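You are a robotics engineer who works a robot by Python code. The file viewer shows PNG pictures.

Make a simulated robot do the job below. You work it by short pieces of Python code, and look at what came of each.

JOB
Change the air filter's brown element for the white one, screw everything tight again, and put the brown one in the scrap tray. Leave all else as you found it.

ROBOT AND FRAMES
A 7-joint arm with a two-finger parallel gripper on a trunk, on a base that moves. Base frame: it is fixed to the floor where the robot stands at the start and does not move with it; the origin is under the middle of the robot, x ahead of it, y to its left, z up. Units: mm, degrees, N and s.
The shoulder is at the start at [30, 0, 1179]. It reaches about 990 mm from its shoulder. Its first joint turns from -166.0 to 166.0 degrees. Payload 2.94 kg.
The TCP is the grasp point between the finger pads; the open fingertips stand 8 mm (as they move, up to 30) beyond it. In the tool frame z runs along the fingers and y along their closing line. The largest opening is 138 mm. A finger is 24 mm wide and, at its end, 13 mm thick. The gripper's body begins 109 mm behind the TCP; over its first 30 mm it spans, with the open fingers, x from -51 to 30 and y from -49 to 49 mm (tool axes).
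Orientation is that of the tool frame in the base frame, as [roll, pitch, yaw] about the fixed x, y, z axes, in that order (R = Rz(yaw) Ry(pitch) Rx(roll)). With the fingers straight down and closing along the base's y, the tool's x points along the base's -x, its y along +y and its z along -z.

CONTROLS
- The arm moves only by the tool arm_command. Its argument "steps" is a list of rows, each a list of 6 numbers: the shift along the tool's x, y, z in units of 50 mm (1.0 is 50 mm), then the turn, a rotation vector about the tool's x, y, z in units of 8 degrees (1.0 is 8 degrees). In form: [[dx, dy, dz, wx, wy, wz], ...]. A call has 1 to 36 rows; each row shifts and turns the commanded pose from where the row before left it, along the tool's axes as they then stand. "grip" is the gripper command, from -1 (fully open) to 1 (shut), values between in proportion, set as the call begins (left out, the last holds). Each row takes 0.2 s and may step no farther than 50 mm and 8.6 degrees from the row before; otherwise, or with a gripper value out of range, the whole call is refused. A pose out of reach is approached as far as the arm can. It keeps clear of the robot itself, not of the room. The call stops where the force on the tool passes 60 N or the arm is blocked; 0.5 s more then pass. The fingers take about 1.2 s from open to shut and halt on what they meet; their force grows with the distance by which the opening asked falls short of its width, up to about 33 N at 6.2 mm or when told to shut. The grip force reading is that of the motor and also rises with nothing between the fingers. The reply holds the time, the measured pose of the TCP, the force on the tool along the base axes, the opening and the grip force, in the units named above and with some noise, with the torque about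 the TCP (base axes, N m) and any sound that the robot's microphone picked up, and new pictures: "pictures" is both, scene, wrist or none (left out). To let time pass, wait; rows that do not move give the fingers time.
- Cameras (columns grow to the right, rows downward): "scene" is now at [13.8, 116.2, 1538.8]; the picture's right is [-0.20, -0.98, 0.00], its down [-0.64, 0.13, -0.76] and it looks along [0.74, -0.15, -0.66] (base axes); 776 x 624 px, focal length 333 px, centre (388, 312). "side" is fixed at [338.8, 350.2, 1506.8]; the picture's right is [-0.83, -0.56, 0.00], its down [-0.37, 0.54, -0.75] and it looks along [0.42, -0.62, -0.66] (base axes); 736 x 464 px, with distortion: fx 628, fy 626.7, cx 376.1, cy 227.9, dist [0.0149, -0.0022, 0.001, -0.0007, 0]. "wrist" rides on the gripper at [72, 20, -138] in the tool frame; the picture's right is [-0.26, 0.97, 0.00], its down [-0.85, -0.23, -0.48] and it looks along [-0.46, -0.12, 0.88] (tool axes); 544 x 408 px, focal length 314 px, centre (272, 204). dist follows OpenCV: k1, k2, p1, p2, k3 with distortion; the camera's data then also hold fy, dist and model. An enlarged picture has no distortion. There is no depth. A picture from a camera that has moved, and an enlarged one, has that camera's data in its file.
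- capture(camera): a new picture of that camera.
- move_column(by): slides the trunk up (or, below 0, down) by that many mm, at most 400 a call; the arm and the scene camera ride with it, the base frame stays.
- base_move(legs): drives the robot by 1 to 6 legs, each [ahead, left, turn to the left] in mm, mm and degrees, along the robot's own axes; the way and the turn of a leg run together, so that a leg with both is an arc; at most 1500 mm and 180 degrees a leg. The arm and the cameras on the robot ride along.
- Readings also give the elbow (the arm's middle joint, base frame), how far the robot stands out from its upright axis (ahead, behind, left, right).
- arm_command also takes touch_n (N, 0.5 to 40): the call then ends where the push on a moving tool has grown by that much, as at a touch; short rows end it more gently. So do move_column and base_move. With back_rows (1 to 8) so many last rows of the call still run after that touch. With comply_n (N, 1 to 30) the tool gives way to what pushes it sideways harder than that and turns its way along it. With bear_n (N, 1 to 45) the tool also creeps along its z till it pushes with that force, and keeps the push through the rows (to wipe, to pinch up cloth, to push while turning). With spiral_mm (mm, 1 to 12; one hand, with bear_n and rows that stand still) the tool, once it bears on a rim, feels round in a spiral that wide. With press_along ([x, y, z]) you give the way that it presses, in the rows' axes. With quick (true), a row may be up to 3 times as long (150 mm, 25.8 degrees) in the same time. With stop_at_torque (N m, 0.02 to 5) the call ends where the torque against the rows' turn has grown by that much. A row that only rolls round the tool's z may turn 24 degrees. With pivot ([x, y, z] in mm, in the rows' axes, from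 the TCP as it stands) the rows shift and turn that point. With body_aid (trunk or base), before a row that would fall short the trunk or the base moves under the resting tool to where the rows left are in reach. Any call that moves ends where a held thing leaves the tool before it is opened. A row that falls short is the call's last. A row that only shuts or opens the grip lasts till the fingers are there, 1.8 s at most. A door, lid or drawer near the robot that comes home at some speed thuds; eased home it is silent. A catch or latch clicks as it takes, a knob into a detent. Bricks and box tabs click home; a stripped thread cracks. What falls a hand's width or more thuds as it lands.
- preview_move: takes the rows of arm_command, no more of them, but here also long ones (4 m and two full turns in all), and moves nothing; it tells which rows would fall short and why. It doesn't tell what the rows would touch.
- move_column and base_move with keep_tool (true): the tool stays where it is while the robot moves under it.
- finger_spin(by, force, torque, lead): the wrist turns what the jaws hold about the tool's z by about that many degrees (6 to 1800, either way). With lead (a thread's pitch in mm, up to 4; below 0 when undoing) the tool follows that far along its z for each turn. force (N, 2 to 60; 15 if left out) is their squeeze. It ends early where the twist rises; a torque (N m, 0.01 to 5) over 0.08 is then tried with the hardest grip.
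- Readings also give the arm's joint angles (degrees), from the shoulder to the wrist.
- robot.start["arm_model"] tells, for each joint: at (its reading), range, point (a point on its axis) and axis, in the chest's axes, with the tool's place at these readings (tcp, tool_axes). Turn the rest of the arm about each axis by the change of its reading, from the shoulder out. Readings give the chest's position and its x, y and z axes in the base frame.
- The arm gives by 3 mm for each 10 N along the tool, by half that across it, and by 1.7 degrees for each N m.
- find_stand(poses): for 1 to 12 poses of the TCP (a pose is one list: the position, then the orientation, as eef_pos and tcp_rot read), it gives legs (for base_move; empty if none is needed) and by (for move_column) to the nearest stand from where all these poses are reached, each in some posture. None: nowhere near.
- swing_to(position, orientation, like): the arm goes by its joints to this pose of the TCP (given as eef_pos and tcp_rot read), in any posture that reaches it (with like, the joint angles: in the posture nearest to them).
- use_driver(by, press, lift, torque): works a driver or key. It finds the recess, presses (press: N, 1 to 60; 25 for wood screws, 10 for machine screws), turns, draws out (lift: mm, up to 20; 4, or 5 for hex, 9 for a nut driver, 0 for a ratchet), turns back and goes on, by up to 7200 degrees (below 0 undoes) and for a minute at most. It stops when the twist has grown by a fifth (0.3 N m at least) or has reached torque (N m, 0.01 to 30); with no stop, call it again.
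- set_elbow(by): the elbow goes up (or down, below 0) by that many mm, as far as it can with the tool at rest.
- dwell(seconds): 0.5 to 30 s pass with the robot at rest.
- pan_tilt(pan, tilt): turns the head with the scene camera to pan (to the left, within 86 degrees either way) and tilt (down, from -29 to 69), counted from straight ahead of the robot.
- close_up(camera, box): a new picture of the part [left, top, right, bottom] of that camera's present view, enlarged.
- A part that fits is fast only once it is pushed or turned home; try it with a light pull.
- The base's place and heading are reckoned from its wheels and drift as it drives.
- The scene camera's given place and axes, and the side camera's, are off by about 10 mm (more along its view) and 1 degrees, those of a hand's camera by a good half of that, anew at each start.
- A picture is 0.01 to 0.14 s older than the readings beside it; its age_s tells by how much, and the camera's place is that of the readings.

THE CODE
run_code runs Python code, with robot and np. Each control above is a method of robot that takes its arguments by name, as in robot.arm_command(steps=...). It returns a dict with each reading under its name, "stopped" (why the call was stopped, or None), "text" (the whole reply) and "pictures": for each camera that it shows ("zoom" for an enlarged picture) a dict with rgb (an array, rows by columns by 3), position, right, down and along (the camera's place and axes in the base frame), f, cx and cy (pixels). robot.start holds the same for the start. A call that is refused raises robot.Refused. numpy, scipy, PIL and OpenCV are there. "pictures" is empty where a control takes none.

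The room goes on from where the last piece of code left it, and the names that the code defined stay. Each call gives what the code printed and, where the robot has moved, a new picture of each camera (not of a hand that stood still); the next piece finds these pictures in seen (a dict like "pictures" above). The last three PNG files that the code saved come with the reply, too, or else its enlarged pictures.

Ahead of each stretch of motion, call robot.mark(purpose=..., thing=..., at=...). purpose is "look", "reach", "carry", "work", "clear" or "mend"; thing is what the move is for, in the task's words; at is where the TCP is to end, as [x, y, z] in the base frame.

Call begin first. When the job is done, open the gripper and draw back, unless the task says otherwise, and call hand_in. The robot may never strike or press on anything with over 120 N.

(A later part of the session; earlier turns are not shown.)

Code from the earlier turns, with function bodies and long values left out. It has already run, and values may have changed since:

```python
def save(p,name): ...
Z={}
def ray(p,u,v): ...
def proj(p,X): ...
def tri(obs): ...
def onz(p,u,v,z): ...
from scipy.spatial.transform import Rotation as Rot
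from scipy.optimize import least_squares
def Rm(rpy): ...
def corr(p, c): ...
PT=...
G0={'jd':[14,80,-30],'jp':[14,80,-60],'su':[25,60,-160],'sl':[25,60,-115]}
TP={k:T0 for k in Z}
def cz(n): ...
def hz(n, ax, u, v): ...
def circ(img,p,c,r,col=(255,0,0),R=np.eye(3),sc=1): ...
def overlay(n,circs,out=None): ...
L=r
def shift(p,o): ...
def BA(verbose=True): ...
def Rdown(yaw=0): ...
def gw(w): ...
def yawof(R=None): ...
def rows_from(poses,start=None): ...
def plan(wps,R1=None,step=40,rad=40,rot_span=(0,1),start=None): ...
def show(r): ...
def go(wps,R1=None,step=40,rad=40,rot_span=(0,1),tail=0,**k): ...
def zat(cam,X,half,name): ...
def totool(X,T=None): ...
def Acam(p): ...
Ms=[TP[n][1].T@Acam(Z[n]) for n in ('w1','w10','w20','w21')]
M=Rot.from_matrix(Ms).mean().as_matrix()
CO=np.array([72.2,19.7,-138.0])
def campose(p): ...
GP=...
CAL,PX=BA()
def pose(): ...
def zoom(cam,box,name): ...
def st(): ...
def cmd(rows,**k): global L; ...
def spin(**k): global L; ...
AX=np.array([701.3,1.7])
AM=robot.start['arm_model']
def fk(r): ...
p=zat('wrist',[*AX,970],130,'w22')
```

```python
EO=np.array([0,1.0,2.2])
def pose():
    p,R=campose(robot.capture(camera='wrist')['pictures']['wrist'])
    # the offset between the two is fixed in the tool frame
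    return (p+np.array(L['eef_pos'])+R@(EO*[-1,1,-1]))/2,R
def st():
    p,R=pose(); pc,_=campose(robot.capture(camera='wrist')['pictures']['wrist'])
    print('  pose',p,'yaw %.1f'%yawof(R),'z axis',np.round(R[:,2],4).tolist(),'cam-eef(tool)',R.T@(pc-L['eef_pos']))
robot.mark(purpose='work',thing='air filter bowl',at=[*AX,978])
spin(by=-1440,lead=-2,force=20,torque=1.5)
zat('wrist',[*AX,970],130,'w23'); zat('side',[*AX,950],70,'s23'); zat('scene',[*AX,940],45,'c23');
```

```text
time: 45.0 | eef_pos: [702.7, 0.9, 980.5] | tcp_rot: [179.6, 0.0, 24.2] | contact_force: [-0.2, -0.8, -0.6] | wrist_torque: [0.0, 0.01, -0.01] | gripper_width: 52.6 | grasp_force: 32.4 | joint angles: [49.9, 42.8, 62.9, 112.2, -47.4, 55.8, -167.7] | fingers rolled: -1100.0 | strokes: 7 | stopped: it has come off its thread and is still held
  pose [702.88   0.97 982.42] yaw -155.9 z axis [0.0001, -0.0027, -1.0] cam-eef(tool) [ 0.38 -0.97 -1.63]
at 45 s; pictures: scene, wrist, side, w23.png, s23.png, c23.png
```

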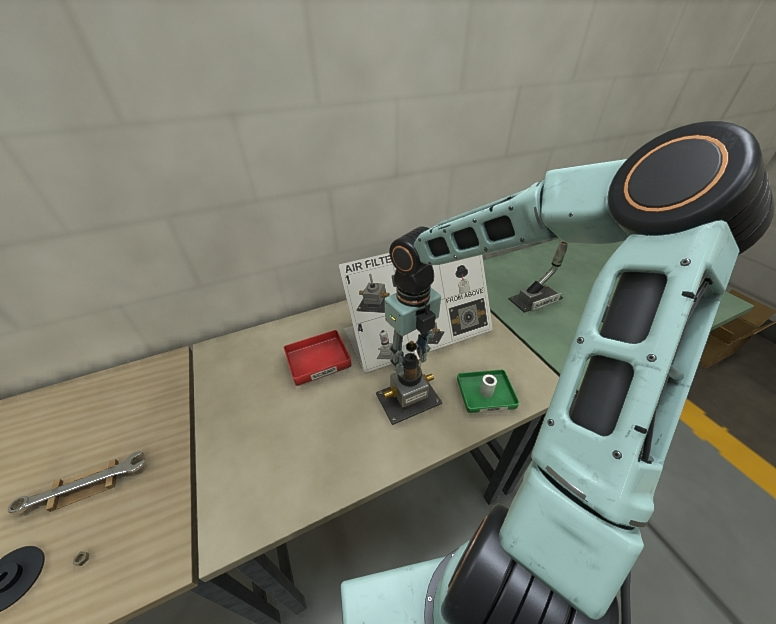

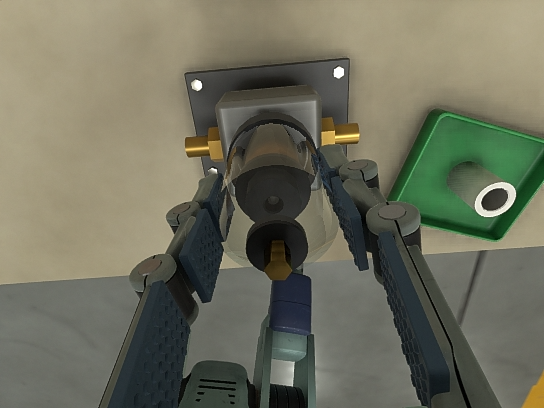

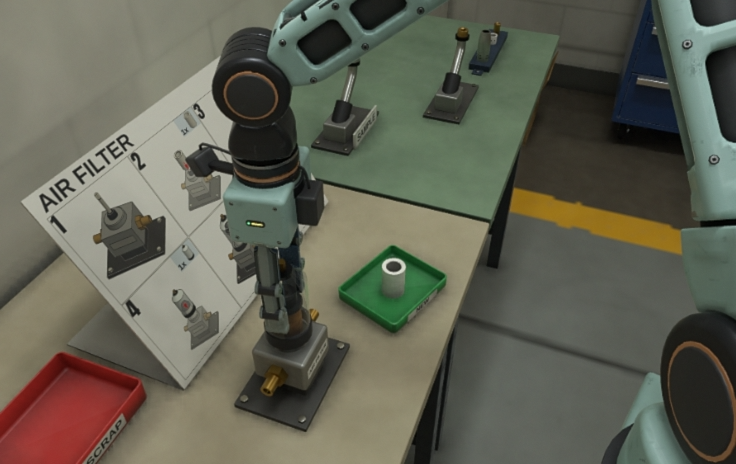

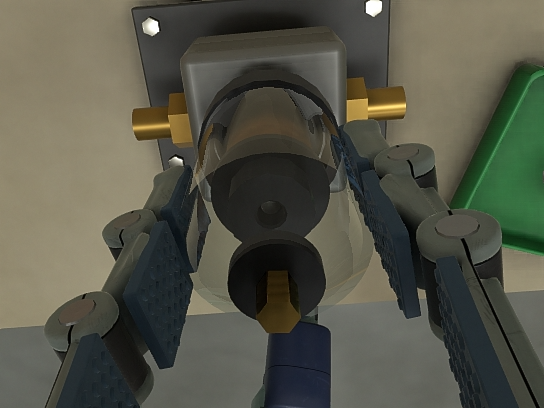

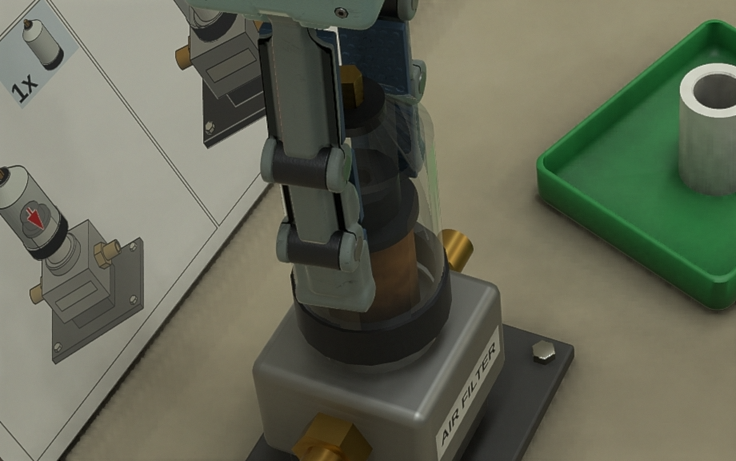

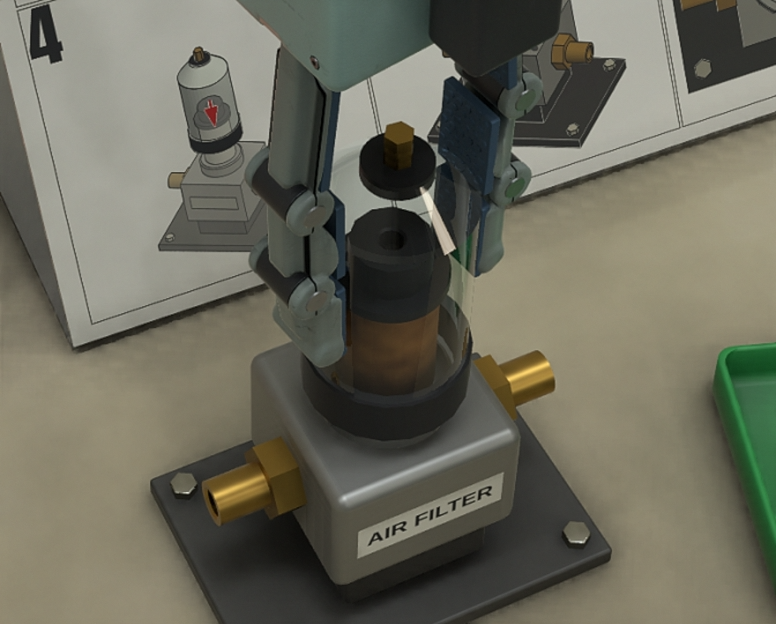

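```python
PT['bA']+=[]
for k in ('bA','bB','bC','nuthole'): print(k,proj(cz('w23'),PX[k]))
bD=PX['bA']+PX['bC']-PX['bB']; print('bD',proj(cz('w23'),bD))
print('nut hole',onz(cz('w23'),272,214.5,PX['nuthole'][2]))
print('bC',onz(cz('w23'),151,27,PX['bC'][2]),PX['bC']); print('bD',onz(cz('w23'),373.5,7,PX['bC'][2]),bD)
X,e=tri([(cz('w23'),279,319),(cz('c23'),400,131),(cz('s23'),349,72)]); print(X,e,totool(X))
```

```text
bA [371.82 149.51]
bB [177.22 164.63]
bC [152.07  28.19]
nuthole [271.34 215.78]
bD [374.33   8.99]
nut hole [701.71   1.8  977.98]
bC [726.86  70.8  828.55] [726.33  70.2  828.55]
bD [755.74 -46.72 828.55] [754.84 -47.42 828.51]
[ 701.97    0.48 1028.03] [0.5, 0.2, 0.4] [ -1.08   0.19 -45.61]
at 45 s; pictures: none, as the robot has not moved
```

```python
AX=np.array([701.5,1.8]); BP=np.array([655.,225.])
robot.mark(purpose='carry',thing='air filter bowl',at=[*BP,891])
p,R=pose()
rows=plan([[p[0]-0.5,p[1]+1,1100],[*BP,1075],[*BP,903]],Rdown(110),step=40,rad=[38,90],rot_span=(0.15,0.97)); print(len(rows))
r=cmd(rows)
if not r['stopped']:
    cmd([[0,0,2/50,0,0,0]]*11,touch_n=3)
zat('scene',[*BP,870],50,'c24');
```

```text
16
time: 48.7 | eef_pos: [655.4, 222.5, 899.6] | tcp_rot: [179.8, -0.2, -69.9] | contact_force: [0.0, 0.0, 0.0] | wrist_torque: [0.0, -0.03, 0.0] | gripper_width: 52.6 | grasp_force: 32.8 | joint angles: [2.5, 41.5, 37.0, 113.2, -39.7, 38.9, -50.3] | joints allow a turn about the tool's z of: [310.0, -140.0]
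  pose [654.09 222.92 901.4 ] yaw 110.2 z axis [-0.0017, -0.0042, -1.0] cam-eef(tool) [-1.68  1.17 -1.4 ]
time: 50.6 | eef_pos: [653.6, 223.9, 890.0] | tcp_rot: [179.6, -0.1, -69.9] | contact_force: [1.1, 0.8, 0.3] | wrist_torque: [0.0, 0.04, -0.02] | gripper_width: 52.6 | grasp_force: 32.1 | joint angles: [1.5, 42.7, 36.0, 112.9, -40.6, 38.0, -49.6] | joints allow a turn about the tool's z of: [310.0, -140.0] | stopped in row 7: the force on the tool changed by as much as was asked; the commanded pose now lies on the row's line, as far along as the tool got
  pose [654.04 224.99 892.6 ] yaw 110.3 z axis [-0.0022, -0.003, -1.0] cam-eef(tool) [-1.74 -2.56 -3.  ]
at 51 s; pictures: scene, wrist, side, c24.png
```

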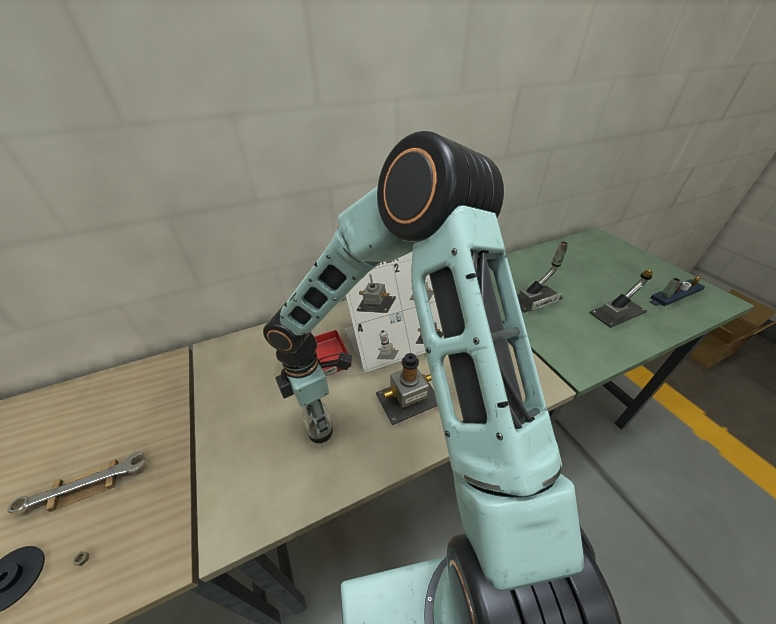

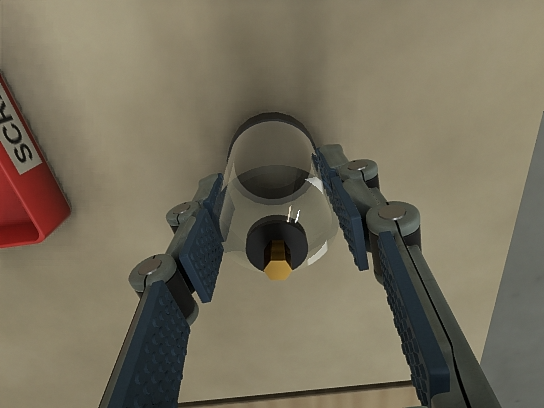

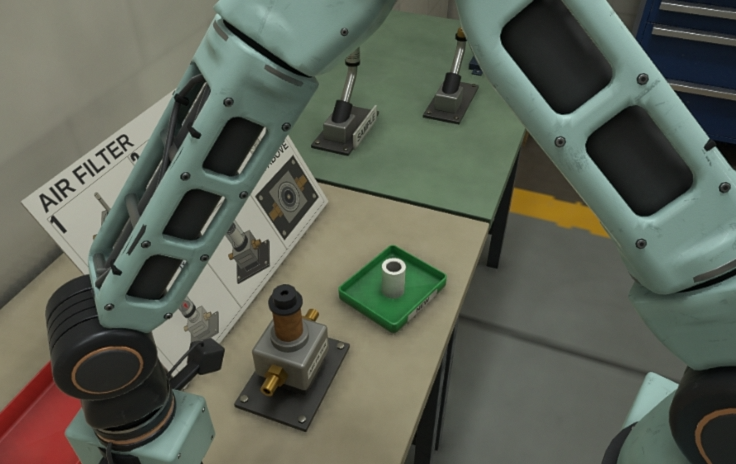

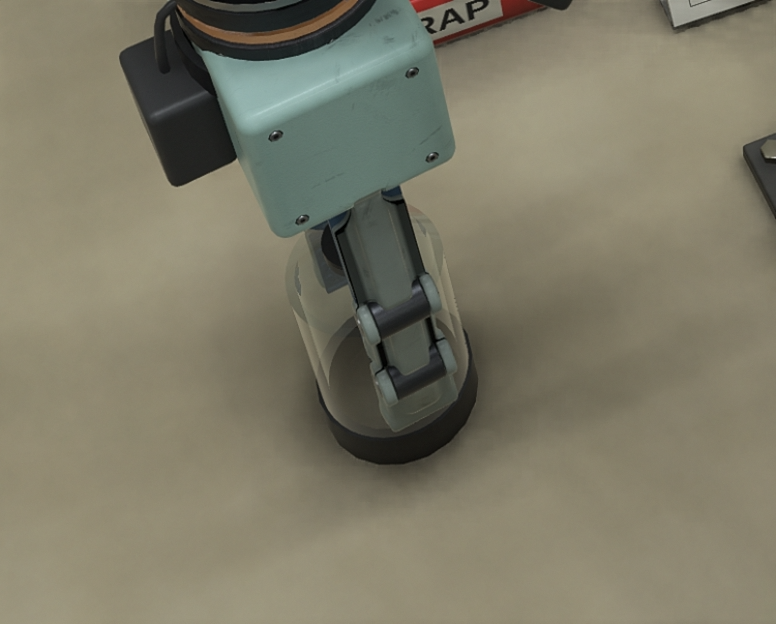

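```python
EO=np.array([0,0,2.2])
BOWL_POSE=pose(); print(BOWL_POSE[0])
zat('side',[*AX,945],45,'s25'); zat('scene',[*AX,945],45,'c25')
AX=np.array([701.5,1.6])
cs=[([*AX,978],14),([*AX,965],20),([*AX,961],20),([*AX,910],17),([*AX,910],22.5)]
overlay('s25',cs)
```

```text
[654.5  225.17 892.59]
at 51 s; pictures: s25.png, c25.png, s25o.png
```

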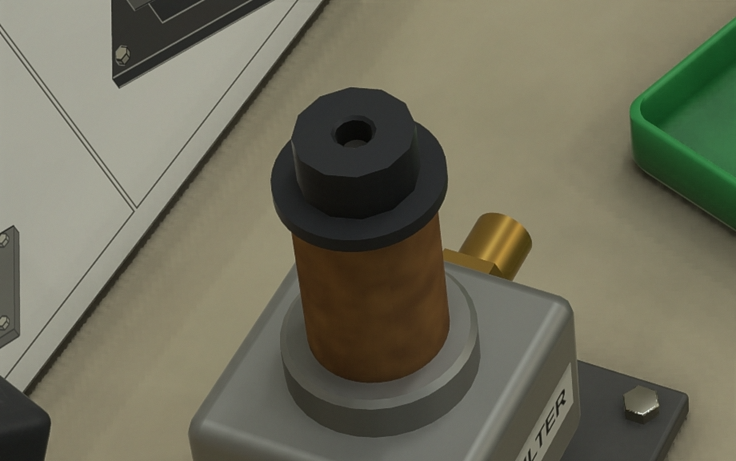

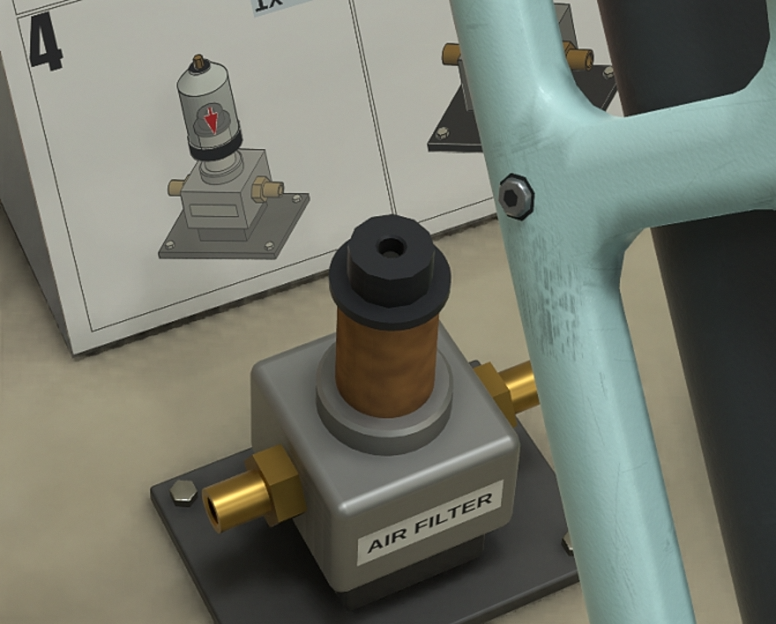

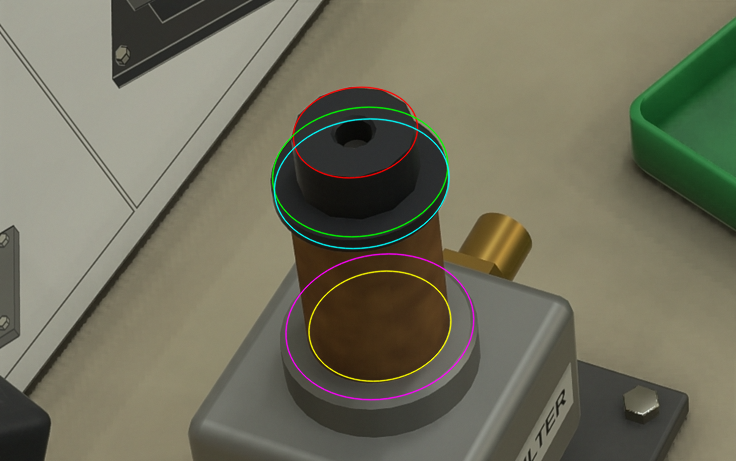

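```python
for u,v in [(300,164),(328,177),(362,176),(392,163),(412,141),(414,118),(406,102),(381,88),(349,88),(316,100),(297,121),(291,143)]:
    X=onz(cz('s25'),u,v,978)[:2]-AX; print(round(np.degrees(np.arctan2(X[1],X[0]))%30,1),round(np.linalg.norm(X),1),end='; ')
print()
robot.mark(purpose='clear',thing='air filter bowl',at=[*BP,1000])
cmd([[0]*6],grip=gw(68))
robot.mark(purpose='reach',thing='black retaining nut',at=[*AX,999])
p,R=pose()
go([[p[0],p[1],1050],[*AX,1060],[*AX,1022]],Rdown(10),step=40,rad=[65,35],rot_span=(0.1,0.98))
zat('wrist',[*AX,978],90,'w26'); zat('side',[*AX,980],50,'s26'); 
```

```text
16.2 15.1; 16.5 14.6; 17.1 13.9; 18.8 13.4; 22.3 13.5; 22.7 13.7; 15.4 14.1; 16.3 14.4; 16.4 13.9; 20.3 14.0; 21.5 13.9; 19.1 14.5; 
time: 51.1 | eef_pos: [653.6, 224.0, 890.0] | tcp_rot: [179.6, -0.1, -69.9] | contact_force: [-0.2, -0.6, 0.6] | mean force: [0.39, -0.24, -0.08] | wrist_torque: [0.02, 0.01, -0.02] | gripper_width: 68.5 | grasp_force: 0.1 | joint angles: [1.5, 42.7, 36.0, 112.9, -40.6, 38.0, -49.6] | joints allow a turn about the tool's z of: [310.0, -140.0]
  pose [654.49 225.27 892.6 ] yaw 110.3 z axis [-0.0023, -0.003, -1.0] cam-eef(tool) [-1.76 -2.53 -3.01]
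time: 54.8 | eef_pos: [701.9, 0.5, 1020.9] | tcp_rot: [-179.8, 0.1, -170.2] | contact_force: [0.5, 0.9, -0.4] | wrist_torque: [-0.02, 0.02, -0.01] | gripper_width: 68.5 | grasp_force: 0.1 | joint angles: [19.4, 22.2, 20.7, 110.7, -10.5, 48.7, -3.1] | joints allow a turn about the tool's z of: [240.0, -210.0]
  pose [ 701.29    1.4  1023.41] yaw 9.7 z axis [0.0036, -0.0065, -1.0] cam-eef(tool) [ 0.88  1.95 -2.84]
at 55 s; pictures: scene, wrist, side, w26.png, s26.png
```

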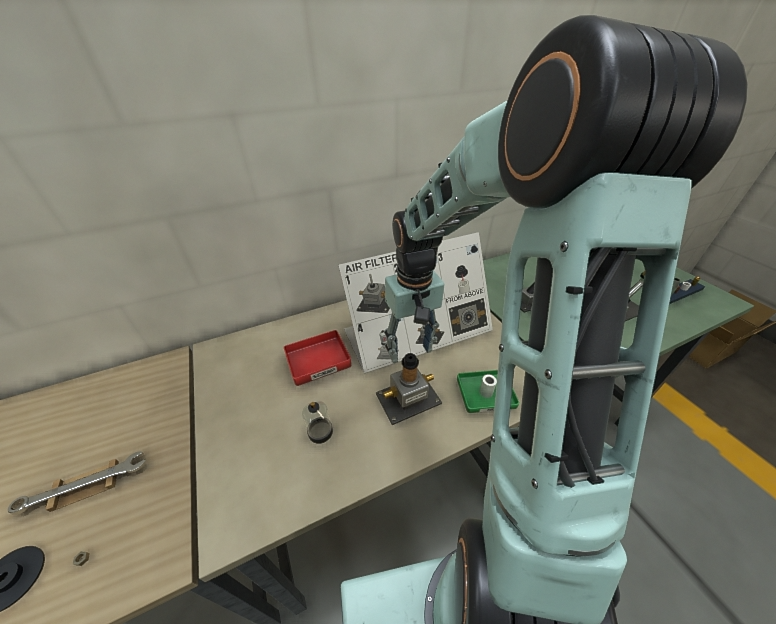

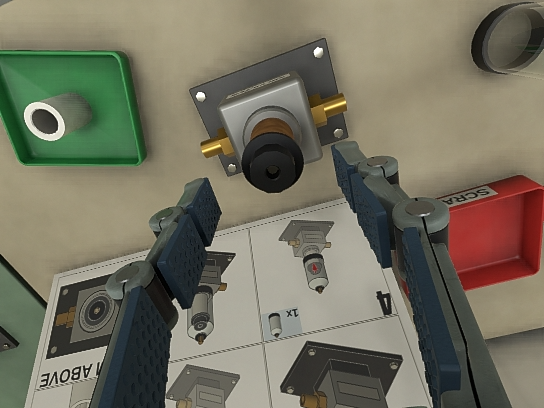

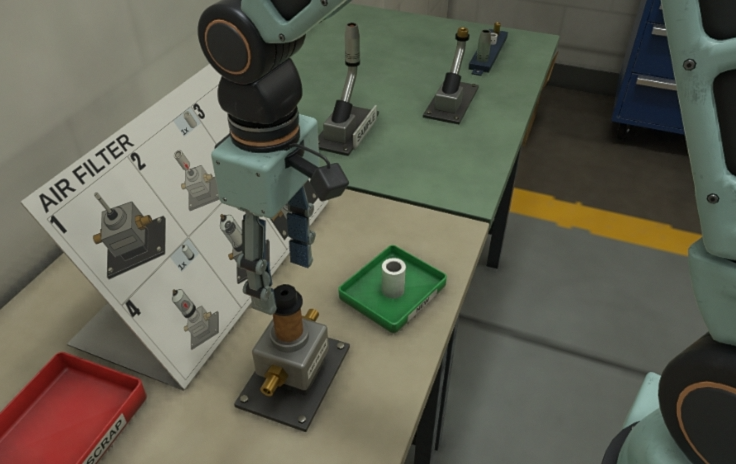

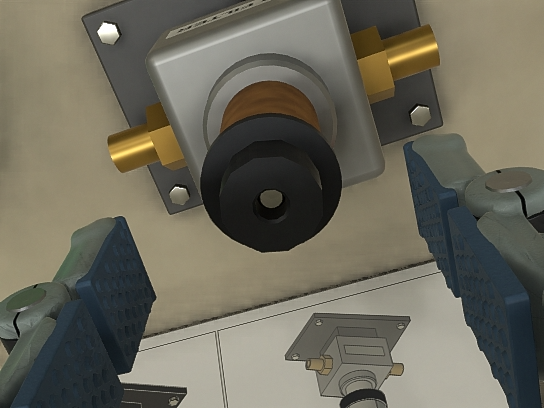

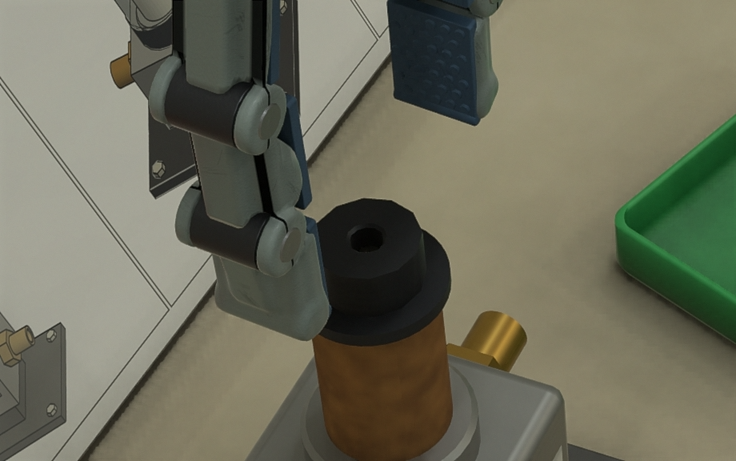

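```python
PX['bD']=PX['bA']+PX['bC']-PX['bB']
def wtool(n):
    # wrist camera expressed in the tool frame
    p=cz(n); t,R=campose(Z[n]); q=dict(p); q['position']=R.T@(p['position']-t)
    for k in ('right','down','along'): q[k]=R.T@p[k]
    return q
def pnp(n,obs):
    q=wtool(n); t0,R0=TP[n]
    def res(x):
        R=Rot.from_rotvec(np.radians(x[3:])).as_matrix()@R0
        return np.r_[np.ravel([proj(q,R.T@(np.array(X)-t0-x[:3]))-[u,v] for X,u,v in obs])/0.6,x[:3]/0.8,x[3:]/0.1]
    s=least_squares(res,np.zeros(6)); print('pnp',t0+s.x[:3],s.x,np.round(s.fun[:-6]*.6,1))
    return t0+s.x[:3],Rot.from_rotvec(np.radians(s.x[3:])).as_matrix()@R0
T=pnp('w26',[(PX['bA'],109,33),(PX['bC'],420.5,116.5),(PX['bD'],179,196),([*AX,978],271,205)])
print('nut in tool',totool([*AX,978],T), onz(wtool('w26'),271,205,45))
q=wtool('w26'); qw=dict(q,position=T[0]+T[1]@q['position'],right=T[1]@q['right'],down=T[1]@q['down'],along=T[1]@q['along'])
for a,b in [((123,217),(476,125)),((156,297),(394,98)),((509,181),(291,247))]:
    X,e=tri([(qw,*a),(cz('s26'),*b)]); print(X,totool(X,T),e)
```

```text
pnp [ 700.72    2.38 1022.77] [-0.57  0.97 -0.64  0.24  0.02  0.05] [ 0.2  0.3  0.6  0.   0.6 -0.6 -0.6 -0. ]
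nut in tool [-0.51 -0.77 44.78] [-0.65 -0.63 45.  ]
[695.11 -34.71 992.23] [ 11.91 -35.51  30.61] [0.3, 0.3]
[718.61 -30.31 992.27] [-11.99 -35.17  30.63] [0.2, 0.2]
[ 678.89   47.94 1029.77] [13.75 48.59 -7.17] [0.3, 0.3]
at 55 s; pictures: none, as the robot has not moved
```

```python
robot.mark(purpose='reach',thing='black retaining nut',at=[*AX,999.5])
cmd(plan([[*AX,999.5]],Rdown(3.5),step=12,start=T),grip=gw(40))
cmd([[0]*6]*2,grip=1)
zat('wrist',[*AX,978],90,'w27'); zat('side',[*AX,980],50,'s27'); zat('scene',[*AX,980],40,'c27'); 
```

```text
time: 55.9 | eef_pos: [700.5, -0.7, 997.2] | tcp_rot: [179.8, 0.1, -176.7] | contact_force: [-0.7, -0.1, 0.7] | wrist_torque: [-0.02, 0.02, 0.01] | gripper_width: 40.5 | grasp_force: 0.0 | joint angles: [19.7, 24.7, 20.7, 111.8, -11.7, 45.5, 4.1] | joints allow a turn about the tool's z of: [230.0, -220.0]
  pose [700.1   -0.   999.01] yaw 3.3 z axis [-0.001, 0.0011, -1.0] cam-eef(tool) [ 0.72  1.44 -1.41]
time: 56.8 | eef_pos: [701.2, -0.5, 998.8] | tcp_rot: [179.8, 0.1, -176.7] | contact_force: [0.4, 1.6, 0.6] | mean force: [-0.16, 0.92, 0.65] | wrist_torque: [0.08, 0.02, 0.0] | gripper_width: 27.8 | grasp_force: 33.0 | joint angles: [19.7, 24.7, 20.7, 111.7, -11.6, 45.6, 4.0] | joints allow a turn about the tool's z of: [230.0, -220.0]
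  pose [ 700.8     0.11 1000.7 ] yaw 3.3 z axis [0.0006, 0.0023, -1.0] cam-eef(tool) [ 0.73  1.28 -1.6 ]
at 57 s; pictures: scene, wrist, side, w27.png, s27.png, c27.png
```

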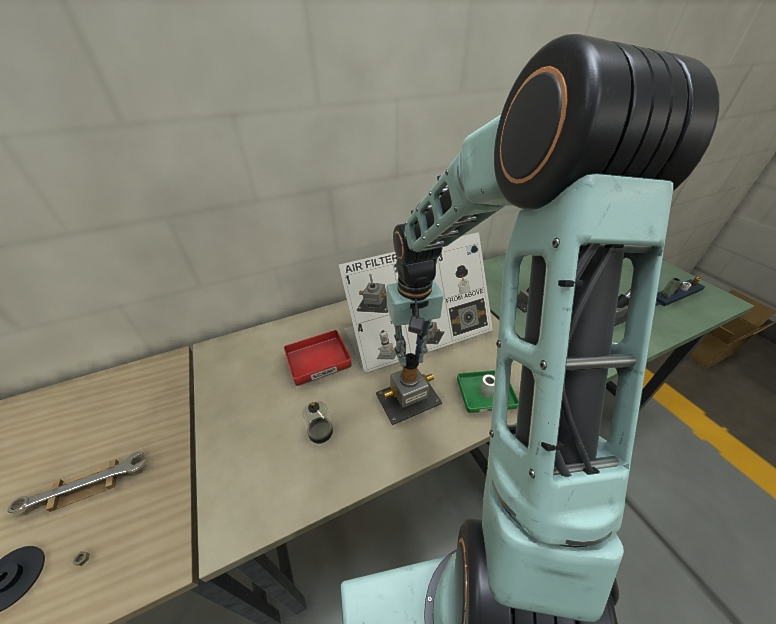

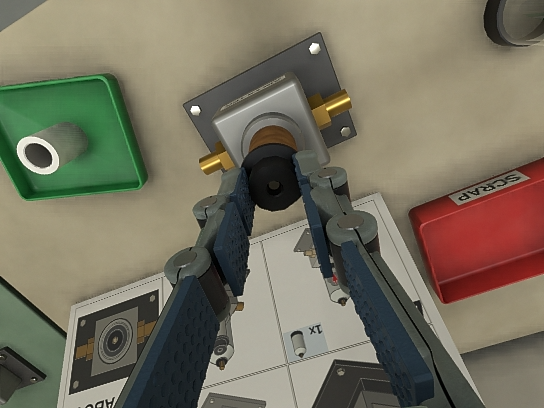

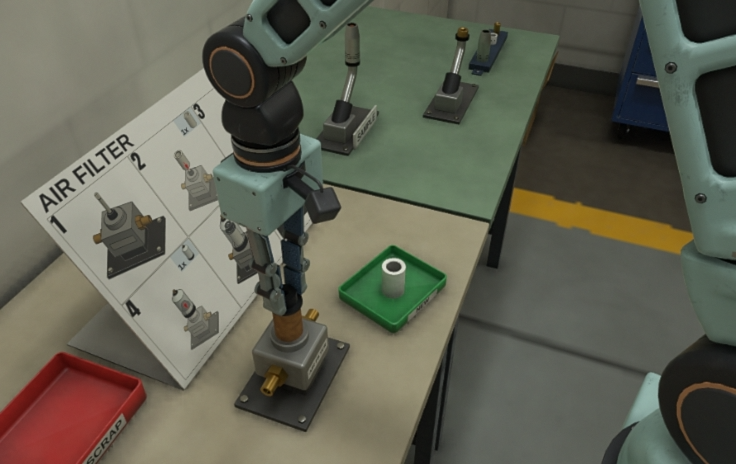

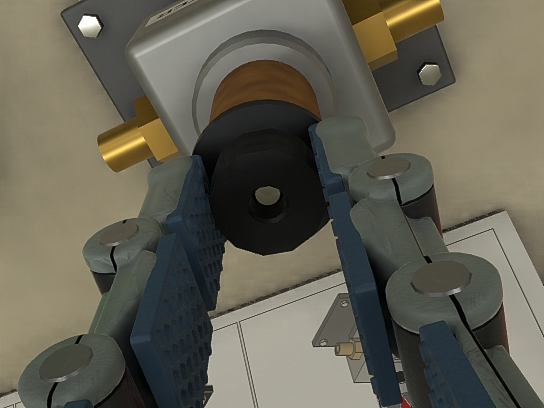

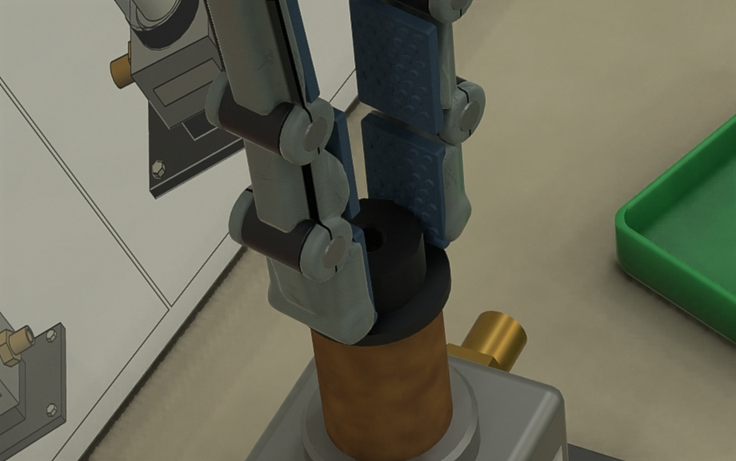

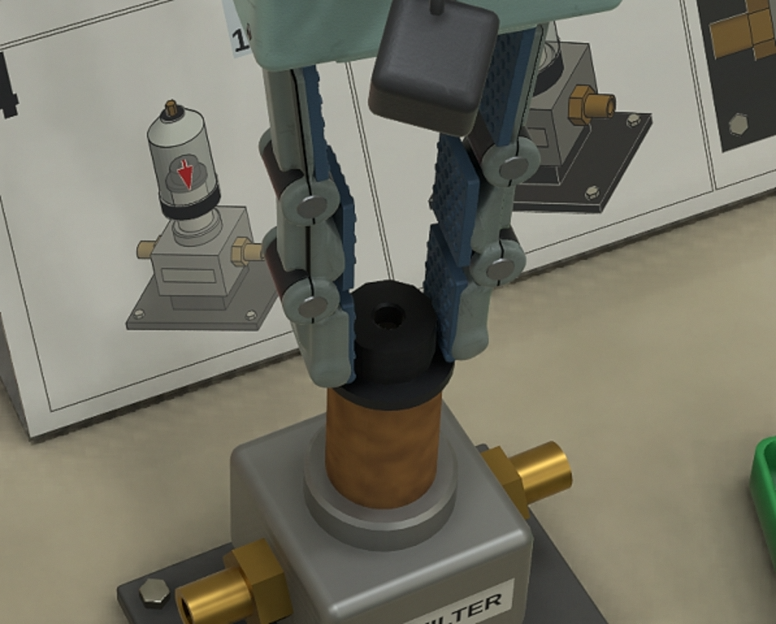

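```python
T=pnp('w27',[(PX['bA'],90,26),(PX['bC'],429.5,75),([*AX,978],267,205)]); print(totool([*AX,978],T))
robot.mark(purpose='work',thing='black retaining nut',at=[*AX,1008])
cmd([[0,0,0,0,0,-5/8]])
spin(by=-1800,lead=-1.25,force=20,torque=1.0)
zat('wrist',[*AX,985],90,'w28'); zat('side',[*AX,975],50,'s28'); zat('scene',[*AX,975],40,'c28'); 
```

```text
pnp [ 700.36    1.66 1000.06] [-0.44  1.54 -0.64  0.01 -0.1  -0.01] [-0.1  0.2  0.2  0.4  0.1 -0.5]
[-1.08 -0.18 22.06]
time: 57.4 | eef_pos: [701.2, -0.6, 998.8] | tcp_rot: [179.8, -0.1, -171.6] | contact_force: [0.9, 3.0, -0.1] | wrist_torque: [-0.02, 0.0, -0.08] | gripper_width: 27.8 | grasp_force: 32.8 | joint angles: [20.6, 24.8, 21.7, 111.8, -12.2, 45.7, -0.6] | joints allow a turn about the tool's z of: [230.0, -210.0]
  pose [ 700.84    0.63 1000.41] yaw 8.4 z axis [0.0006, 0.0029, -1.0] cam-eef(tool) [ 0.34  2.55 -1.01]
time: 109.7 | eef_pos: [701.4, 0.5, 1007.8] | tcp_rot: [179.8, -0.1, 19.8] | contact_force: [0.0, 0.6, -0.7] | wrist_torque: [-0.01, -0.02, 0.02] | gripper_width: 27.2 | grasp_force: 32.8 | joint angles: [49.8, 37.6, 61.8, 111.4, -40.4, 56.1, -168.5] | fingers rolled: -1450.0 | strokes: 9 | stopped: it has come off its thread and is still held
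  pose [ 701.44    1.8  1009.09] yaw -160.2 z axis [-0.0009, -0.0009, -1.0] cam-eef(tool) [ 0.95 -2.43 -0.38]
at 110 s; pictures: scene, wrist, side, w28.png, s28.png, c28.png
```

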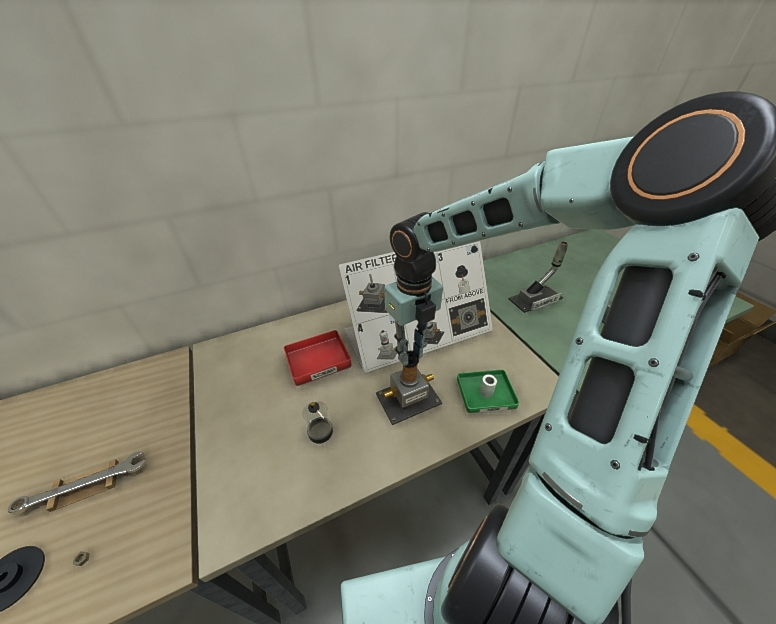

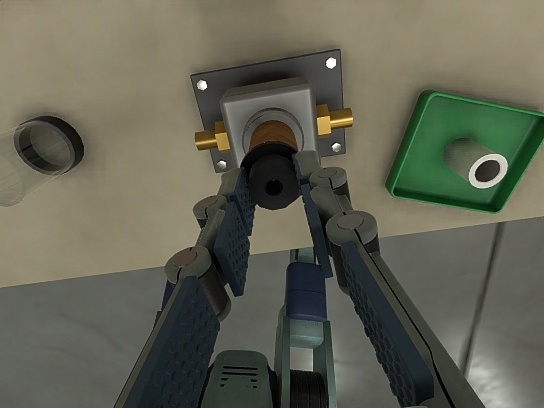

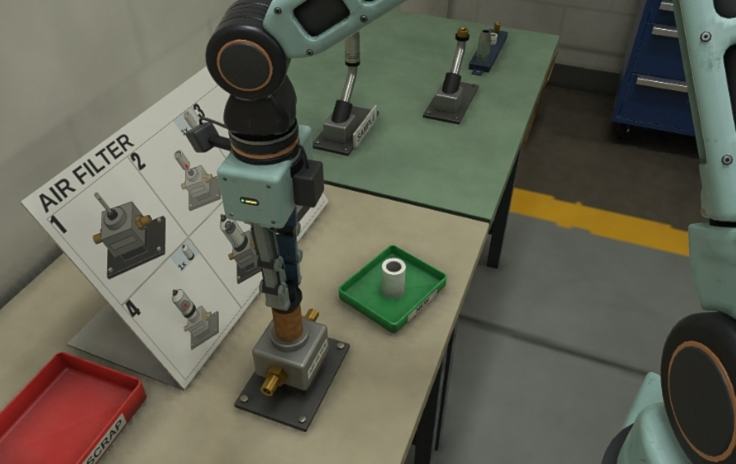

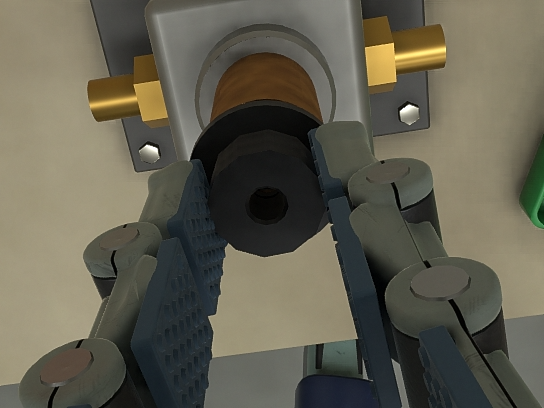

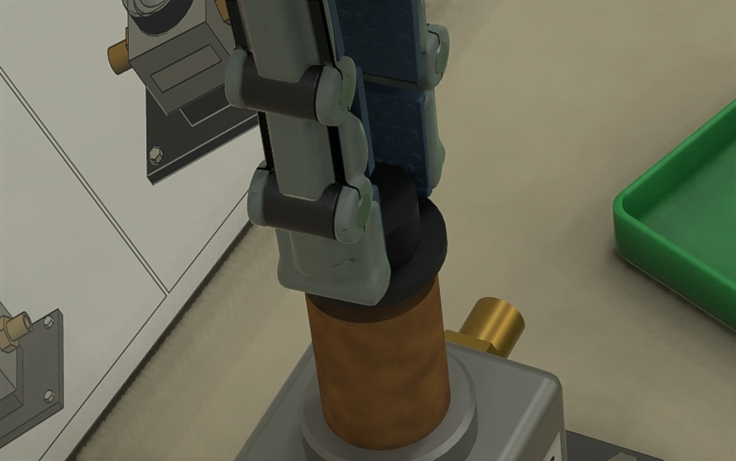

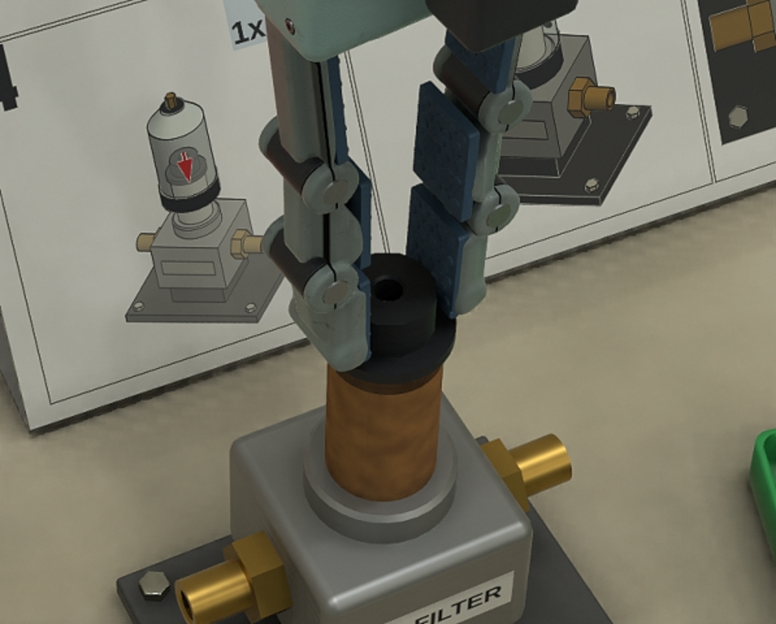

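```python
print(onz(wtool('w28'),267,205,22.3))
NP=np.array([595.,130.])
robot.mark(purpose='carry',thing='black retaining nut',at=[*NP,858])
p,R=pose()
r=go([[p[0],p[1],1055],[*NP,1040],[*NP,870]],Rdown(120),step=35,rad=[30,80],rot_span=(0.08,0.97))
if not r['stopped']:
    cmd([[0,0,2/50,0,0,0]]*10,touch_n=3)
zat('scene',[*NP,840],40,'c29'); zat('side',[*AX,945],45,'s29'); zat('wrist',[*NP,835],90,'w29');
```

```text
[-0.15  0.04 22.3 ]
time: 112.7 | eef_pos: [595.8, 128.2, 870.0] | tcp_rot: [-179.8, 0.0, -59.8] | contact_force: [-0.4, -0.2, -0.6] | wrist_torque: [-0.01, -0.04, 0.0] | gripper_width: 27.2 | grasp_force: 32.7 | joint angles: [9.8, 36.1, 30.8, 131.0, -47.5, 24.1, -59.5] | joints allow a turn about the tool's z of: [340.0, -130.0]
  pose [595.5  128.59 871.56] yaw 120.3 z axis [0.0045, 0.0015, -1.0] cam-eef(tool) [-0.98  0.1  -0.93]
time: 114.8 | eef_pos: [594.5, 129.2, 857.3] | tcp_rot: [-179.8, -0.1, -59.7] | contact_force: [0.3, -1.0, 0.7] | wrist_torque: [-0.02, 0.0, -0.03] | gripper_width: 27.2 | grasp_force: 33.5 | joint angles: [7.5, 37.6, 28.3, 130.7, -49.7, 22.3, -57.4] | joints allow a turn about the tool's z of: [340.0, -130.0] | stopped in row 8: the force on the tool changed by as much as was asked; the commanded pose now lies on the row's line, as far along as the tool got
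  pose [594.81 128.99 859.08] yaw 120.3 z axis [0.0047, 0.0022, -1.0] cam-eef(tool) [ 0.68 -0.33 -1.37]
at 115 s; pictures: scene, wrist, side, c29.png, s29.png, w29.png
```

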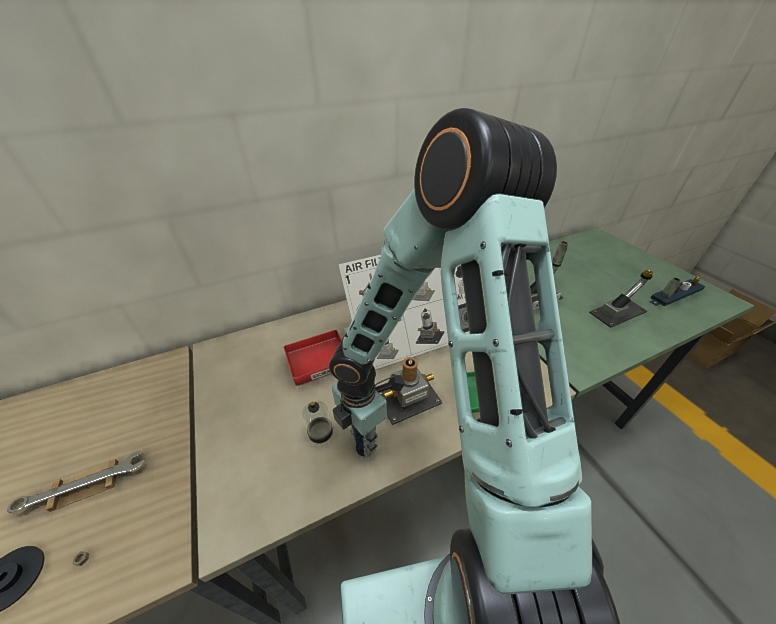

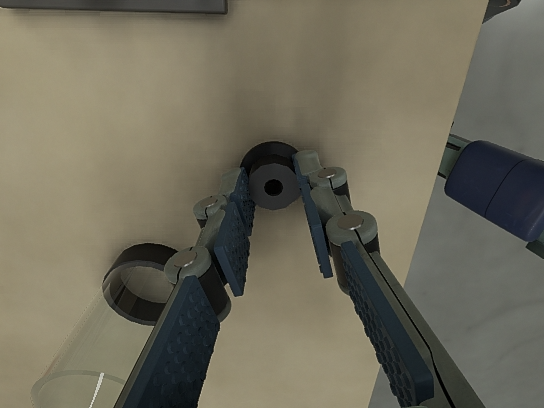

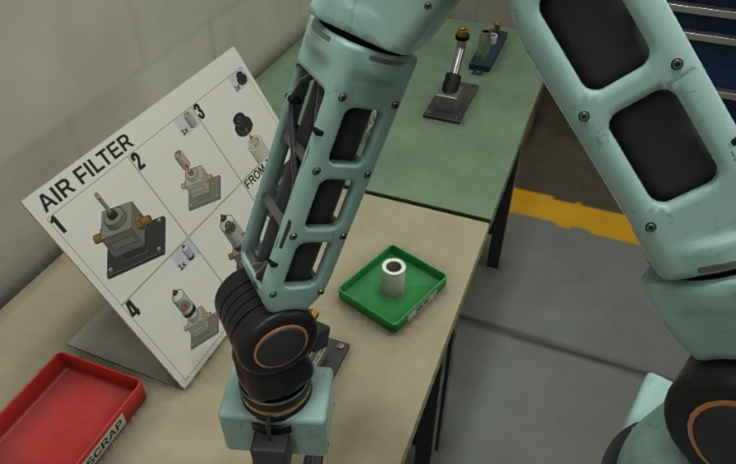

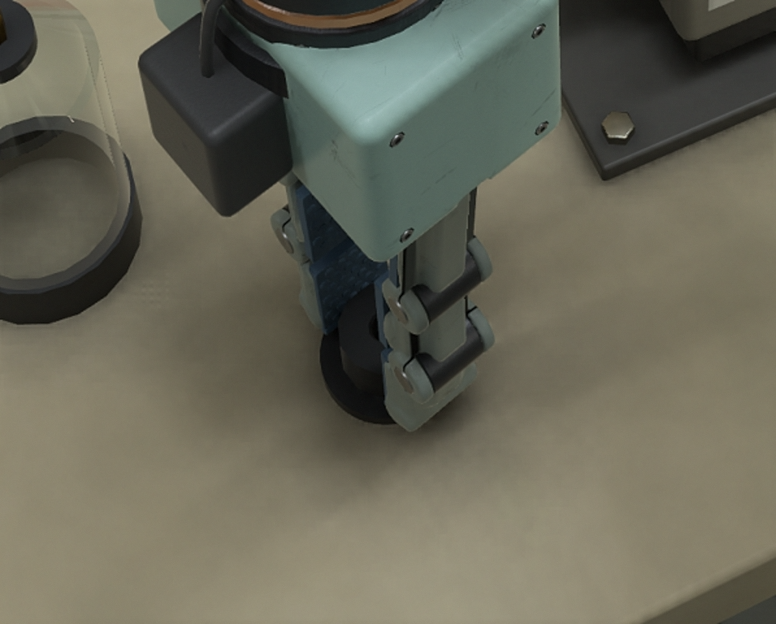

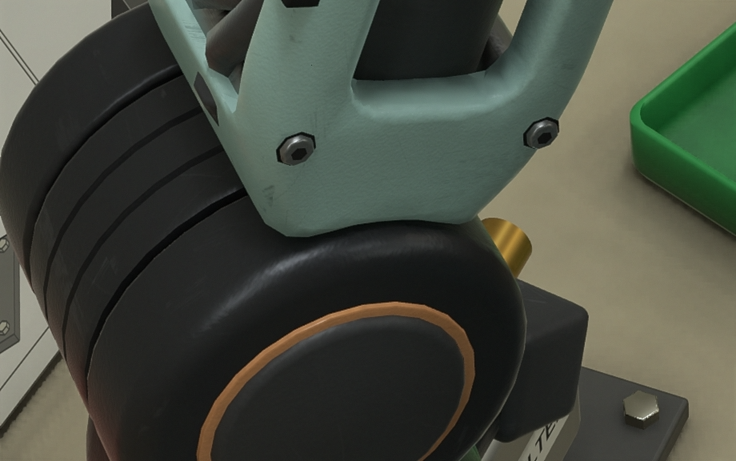

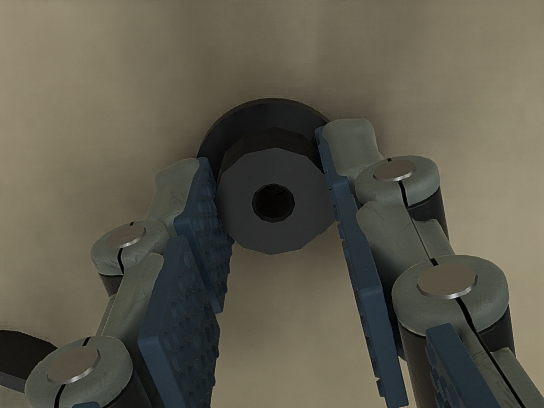

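```python
NUT_POSE=pose()
robot.mark(purpose='clear',thing='black retaining nut',at=[*NP,960])
cmd([[0]*6],grip=gw(54))
robot.mark(purpose='reach',thing='brown element',at=[*AX,968])
p,R=pose()
go([[p[0],p[1],1035],[*AX,1045],[*AX,968]],Rdown(45),step=38,rad=[70,35],rot_span=(0.08,0.9))
zat('wrist',[*AX,960],90,'w30'); zat('side',[*AX,955],50,'s30');zat('scene',[*AX,955],40,'c30');
```

```text
time: 115.5 | eef_pos: [595.1, 130.1, 856.8] | tcp_rot: [-179.8, -0.1, -59.7] | contact_force: [0.9, 0.0, -0.5] | mean force: [0.18, 0.06, -0.04] | wrist_torque: [-0.01, -0.01, 0.02] | gripper_width: 54.6 | grasp_force: 0.0 | joint angles: [7.4, 37.7, 28.3, 130.6, -49.6, 22.4, -57.3] | joints allow a turn about the tool's z of: [340.0, -130.0]
  pose [595.96 130.49 858.73] yaw 120.3 z axis [0.0052, 0.0021, -1.0] cam-eef(tool) [ 0.21 -1.9  -1.64]
time: 118.5 | eef_pos: [699.8, -0.2, 965.4] | tcp_rot: [180.0, -0.3, -135.3] | contact_force: [0.8, 0.1, 0.5] | wrist_torque: [0.01, 0.03, 0.0] | gripper_width: 54.6 | grasp_force: 0.1 | joint angles: [24.2, 29.2, 26.7, 112.9, -19.3, 42.4, -30.8] | joints allow a turn about the tool's z of: [270.0, -180.0]
  pose [700.01   1.   966.85] yaw 44.7 z axis [-0.0035, -0.0047, -1.0] cam-eef(tool) [-1.98  1.41 -0.72]
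at 118 s; pictures: scene, wrist, side, w30.png, s30.png, c30.png
```

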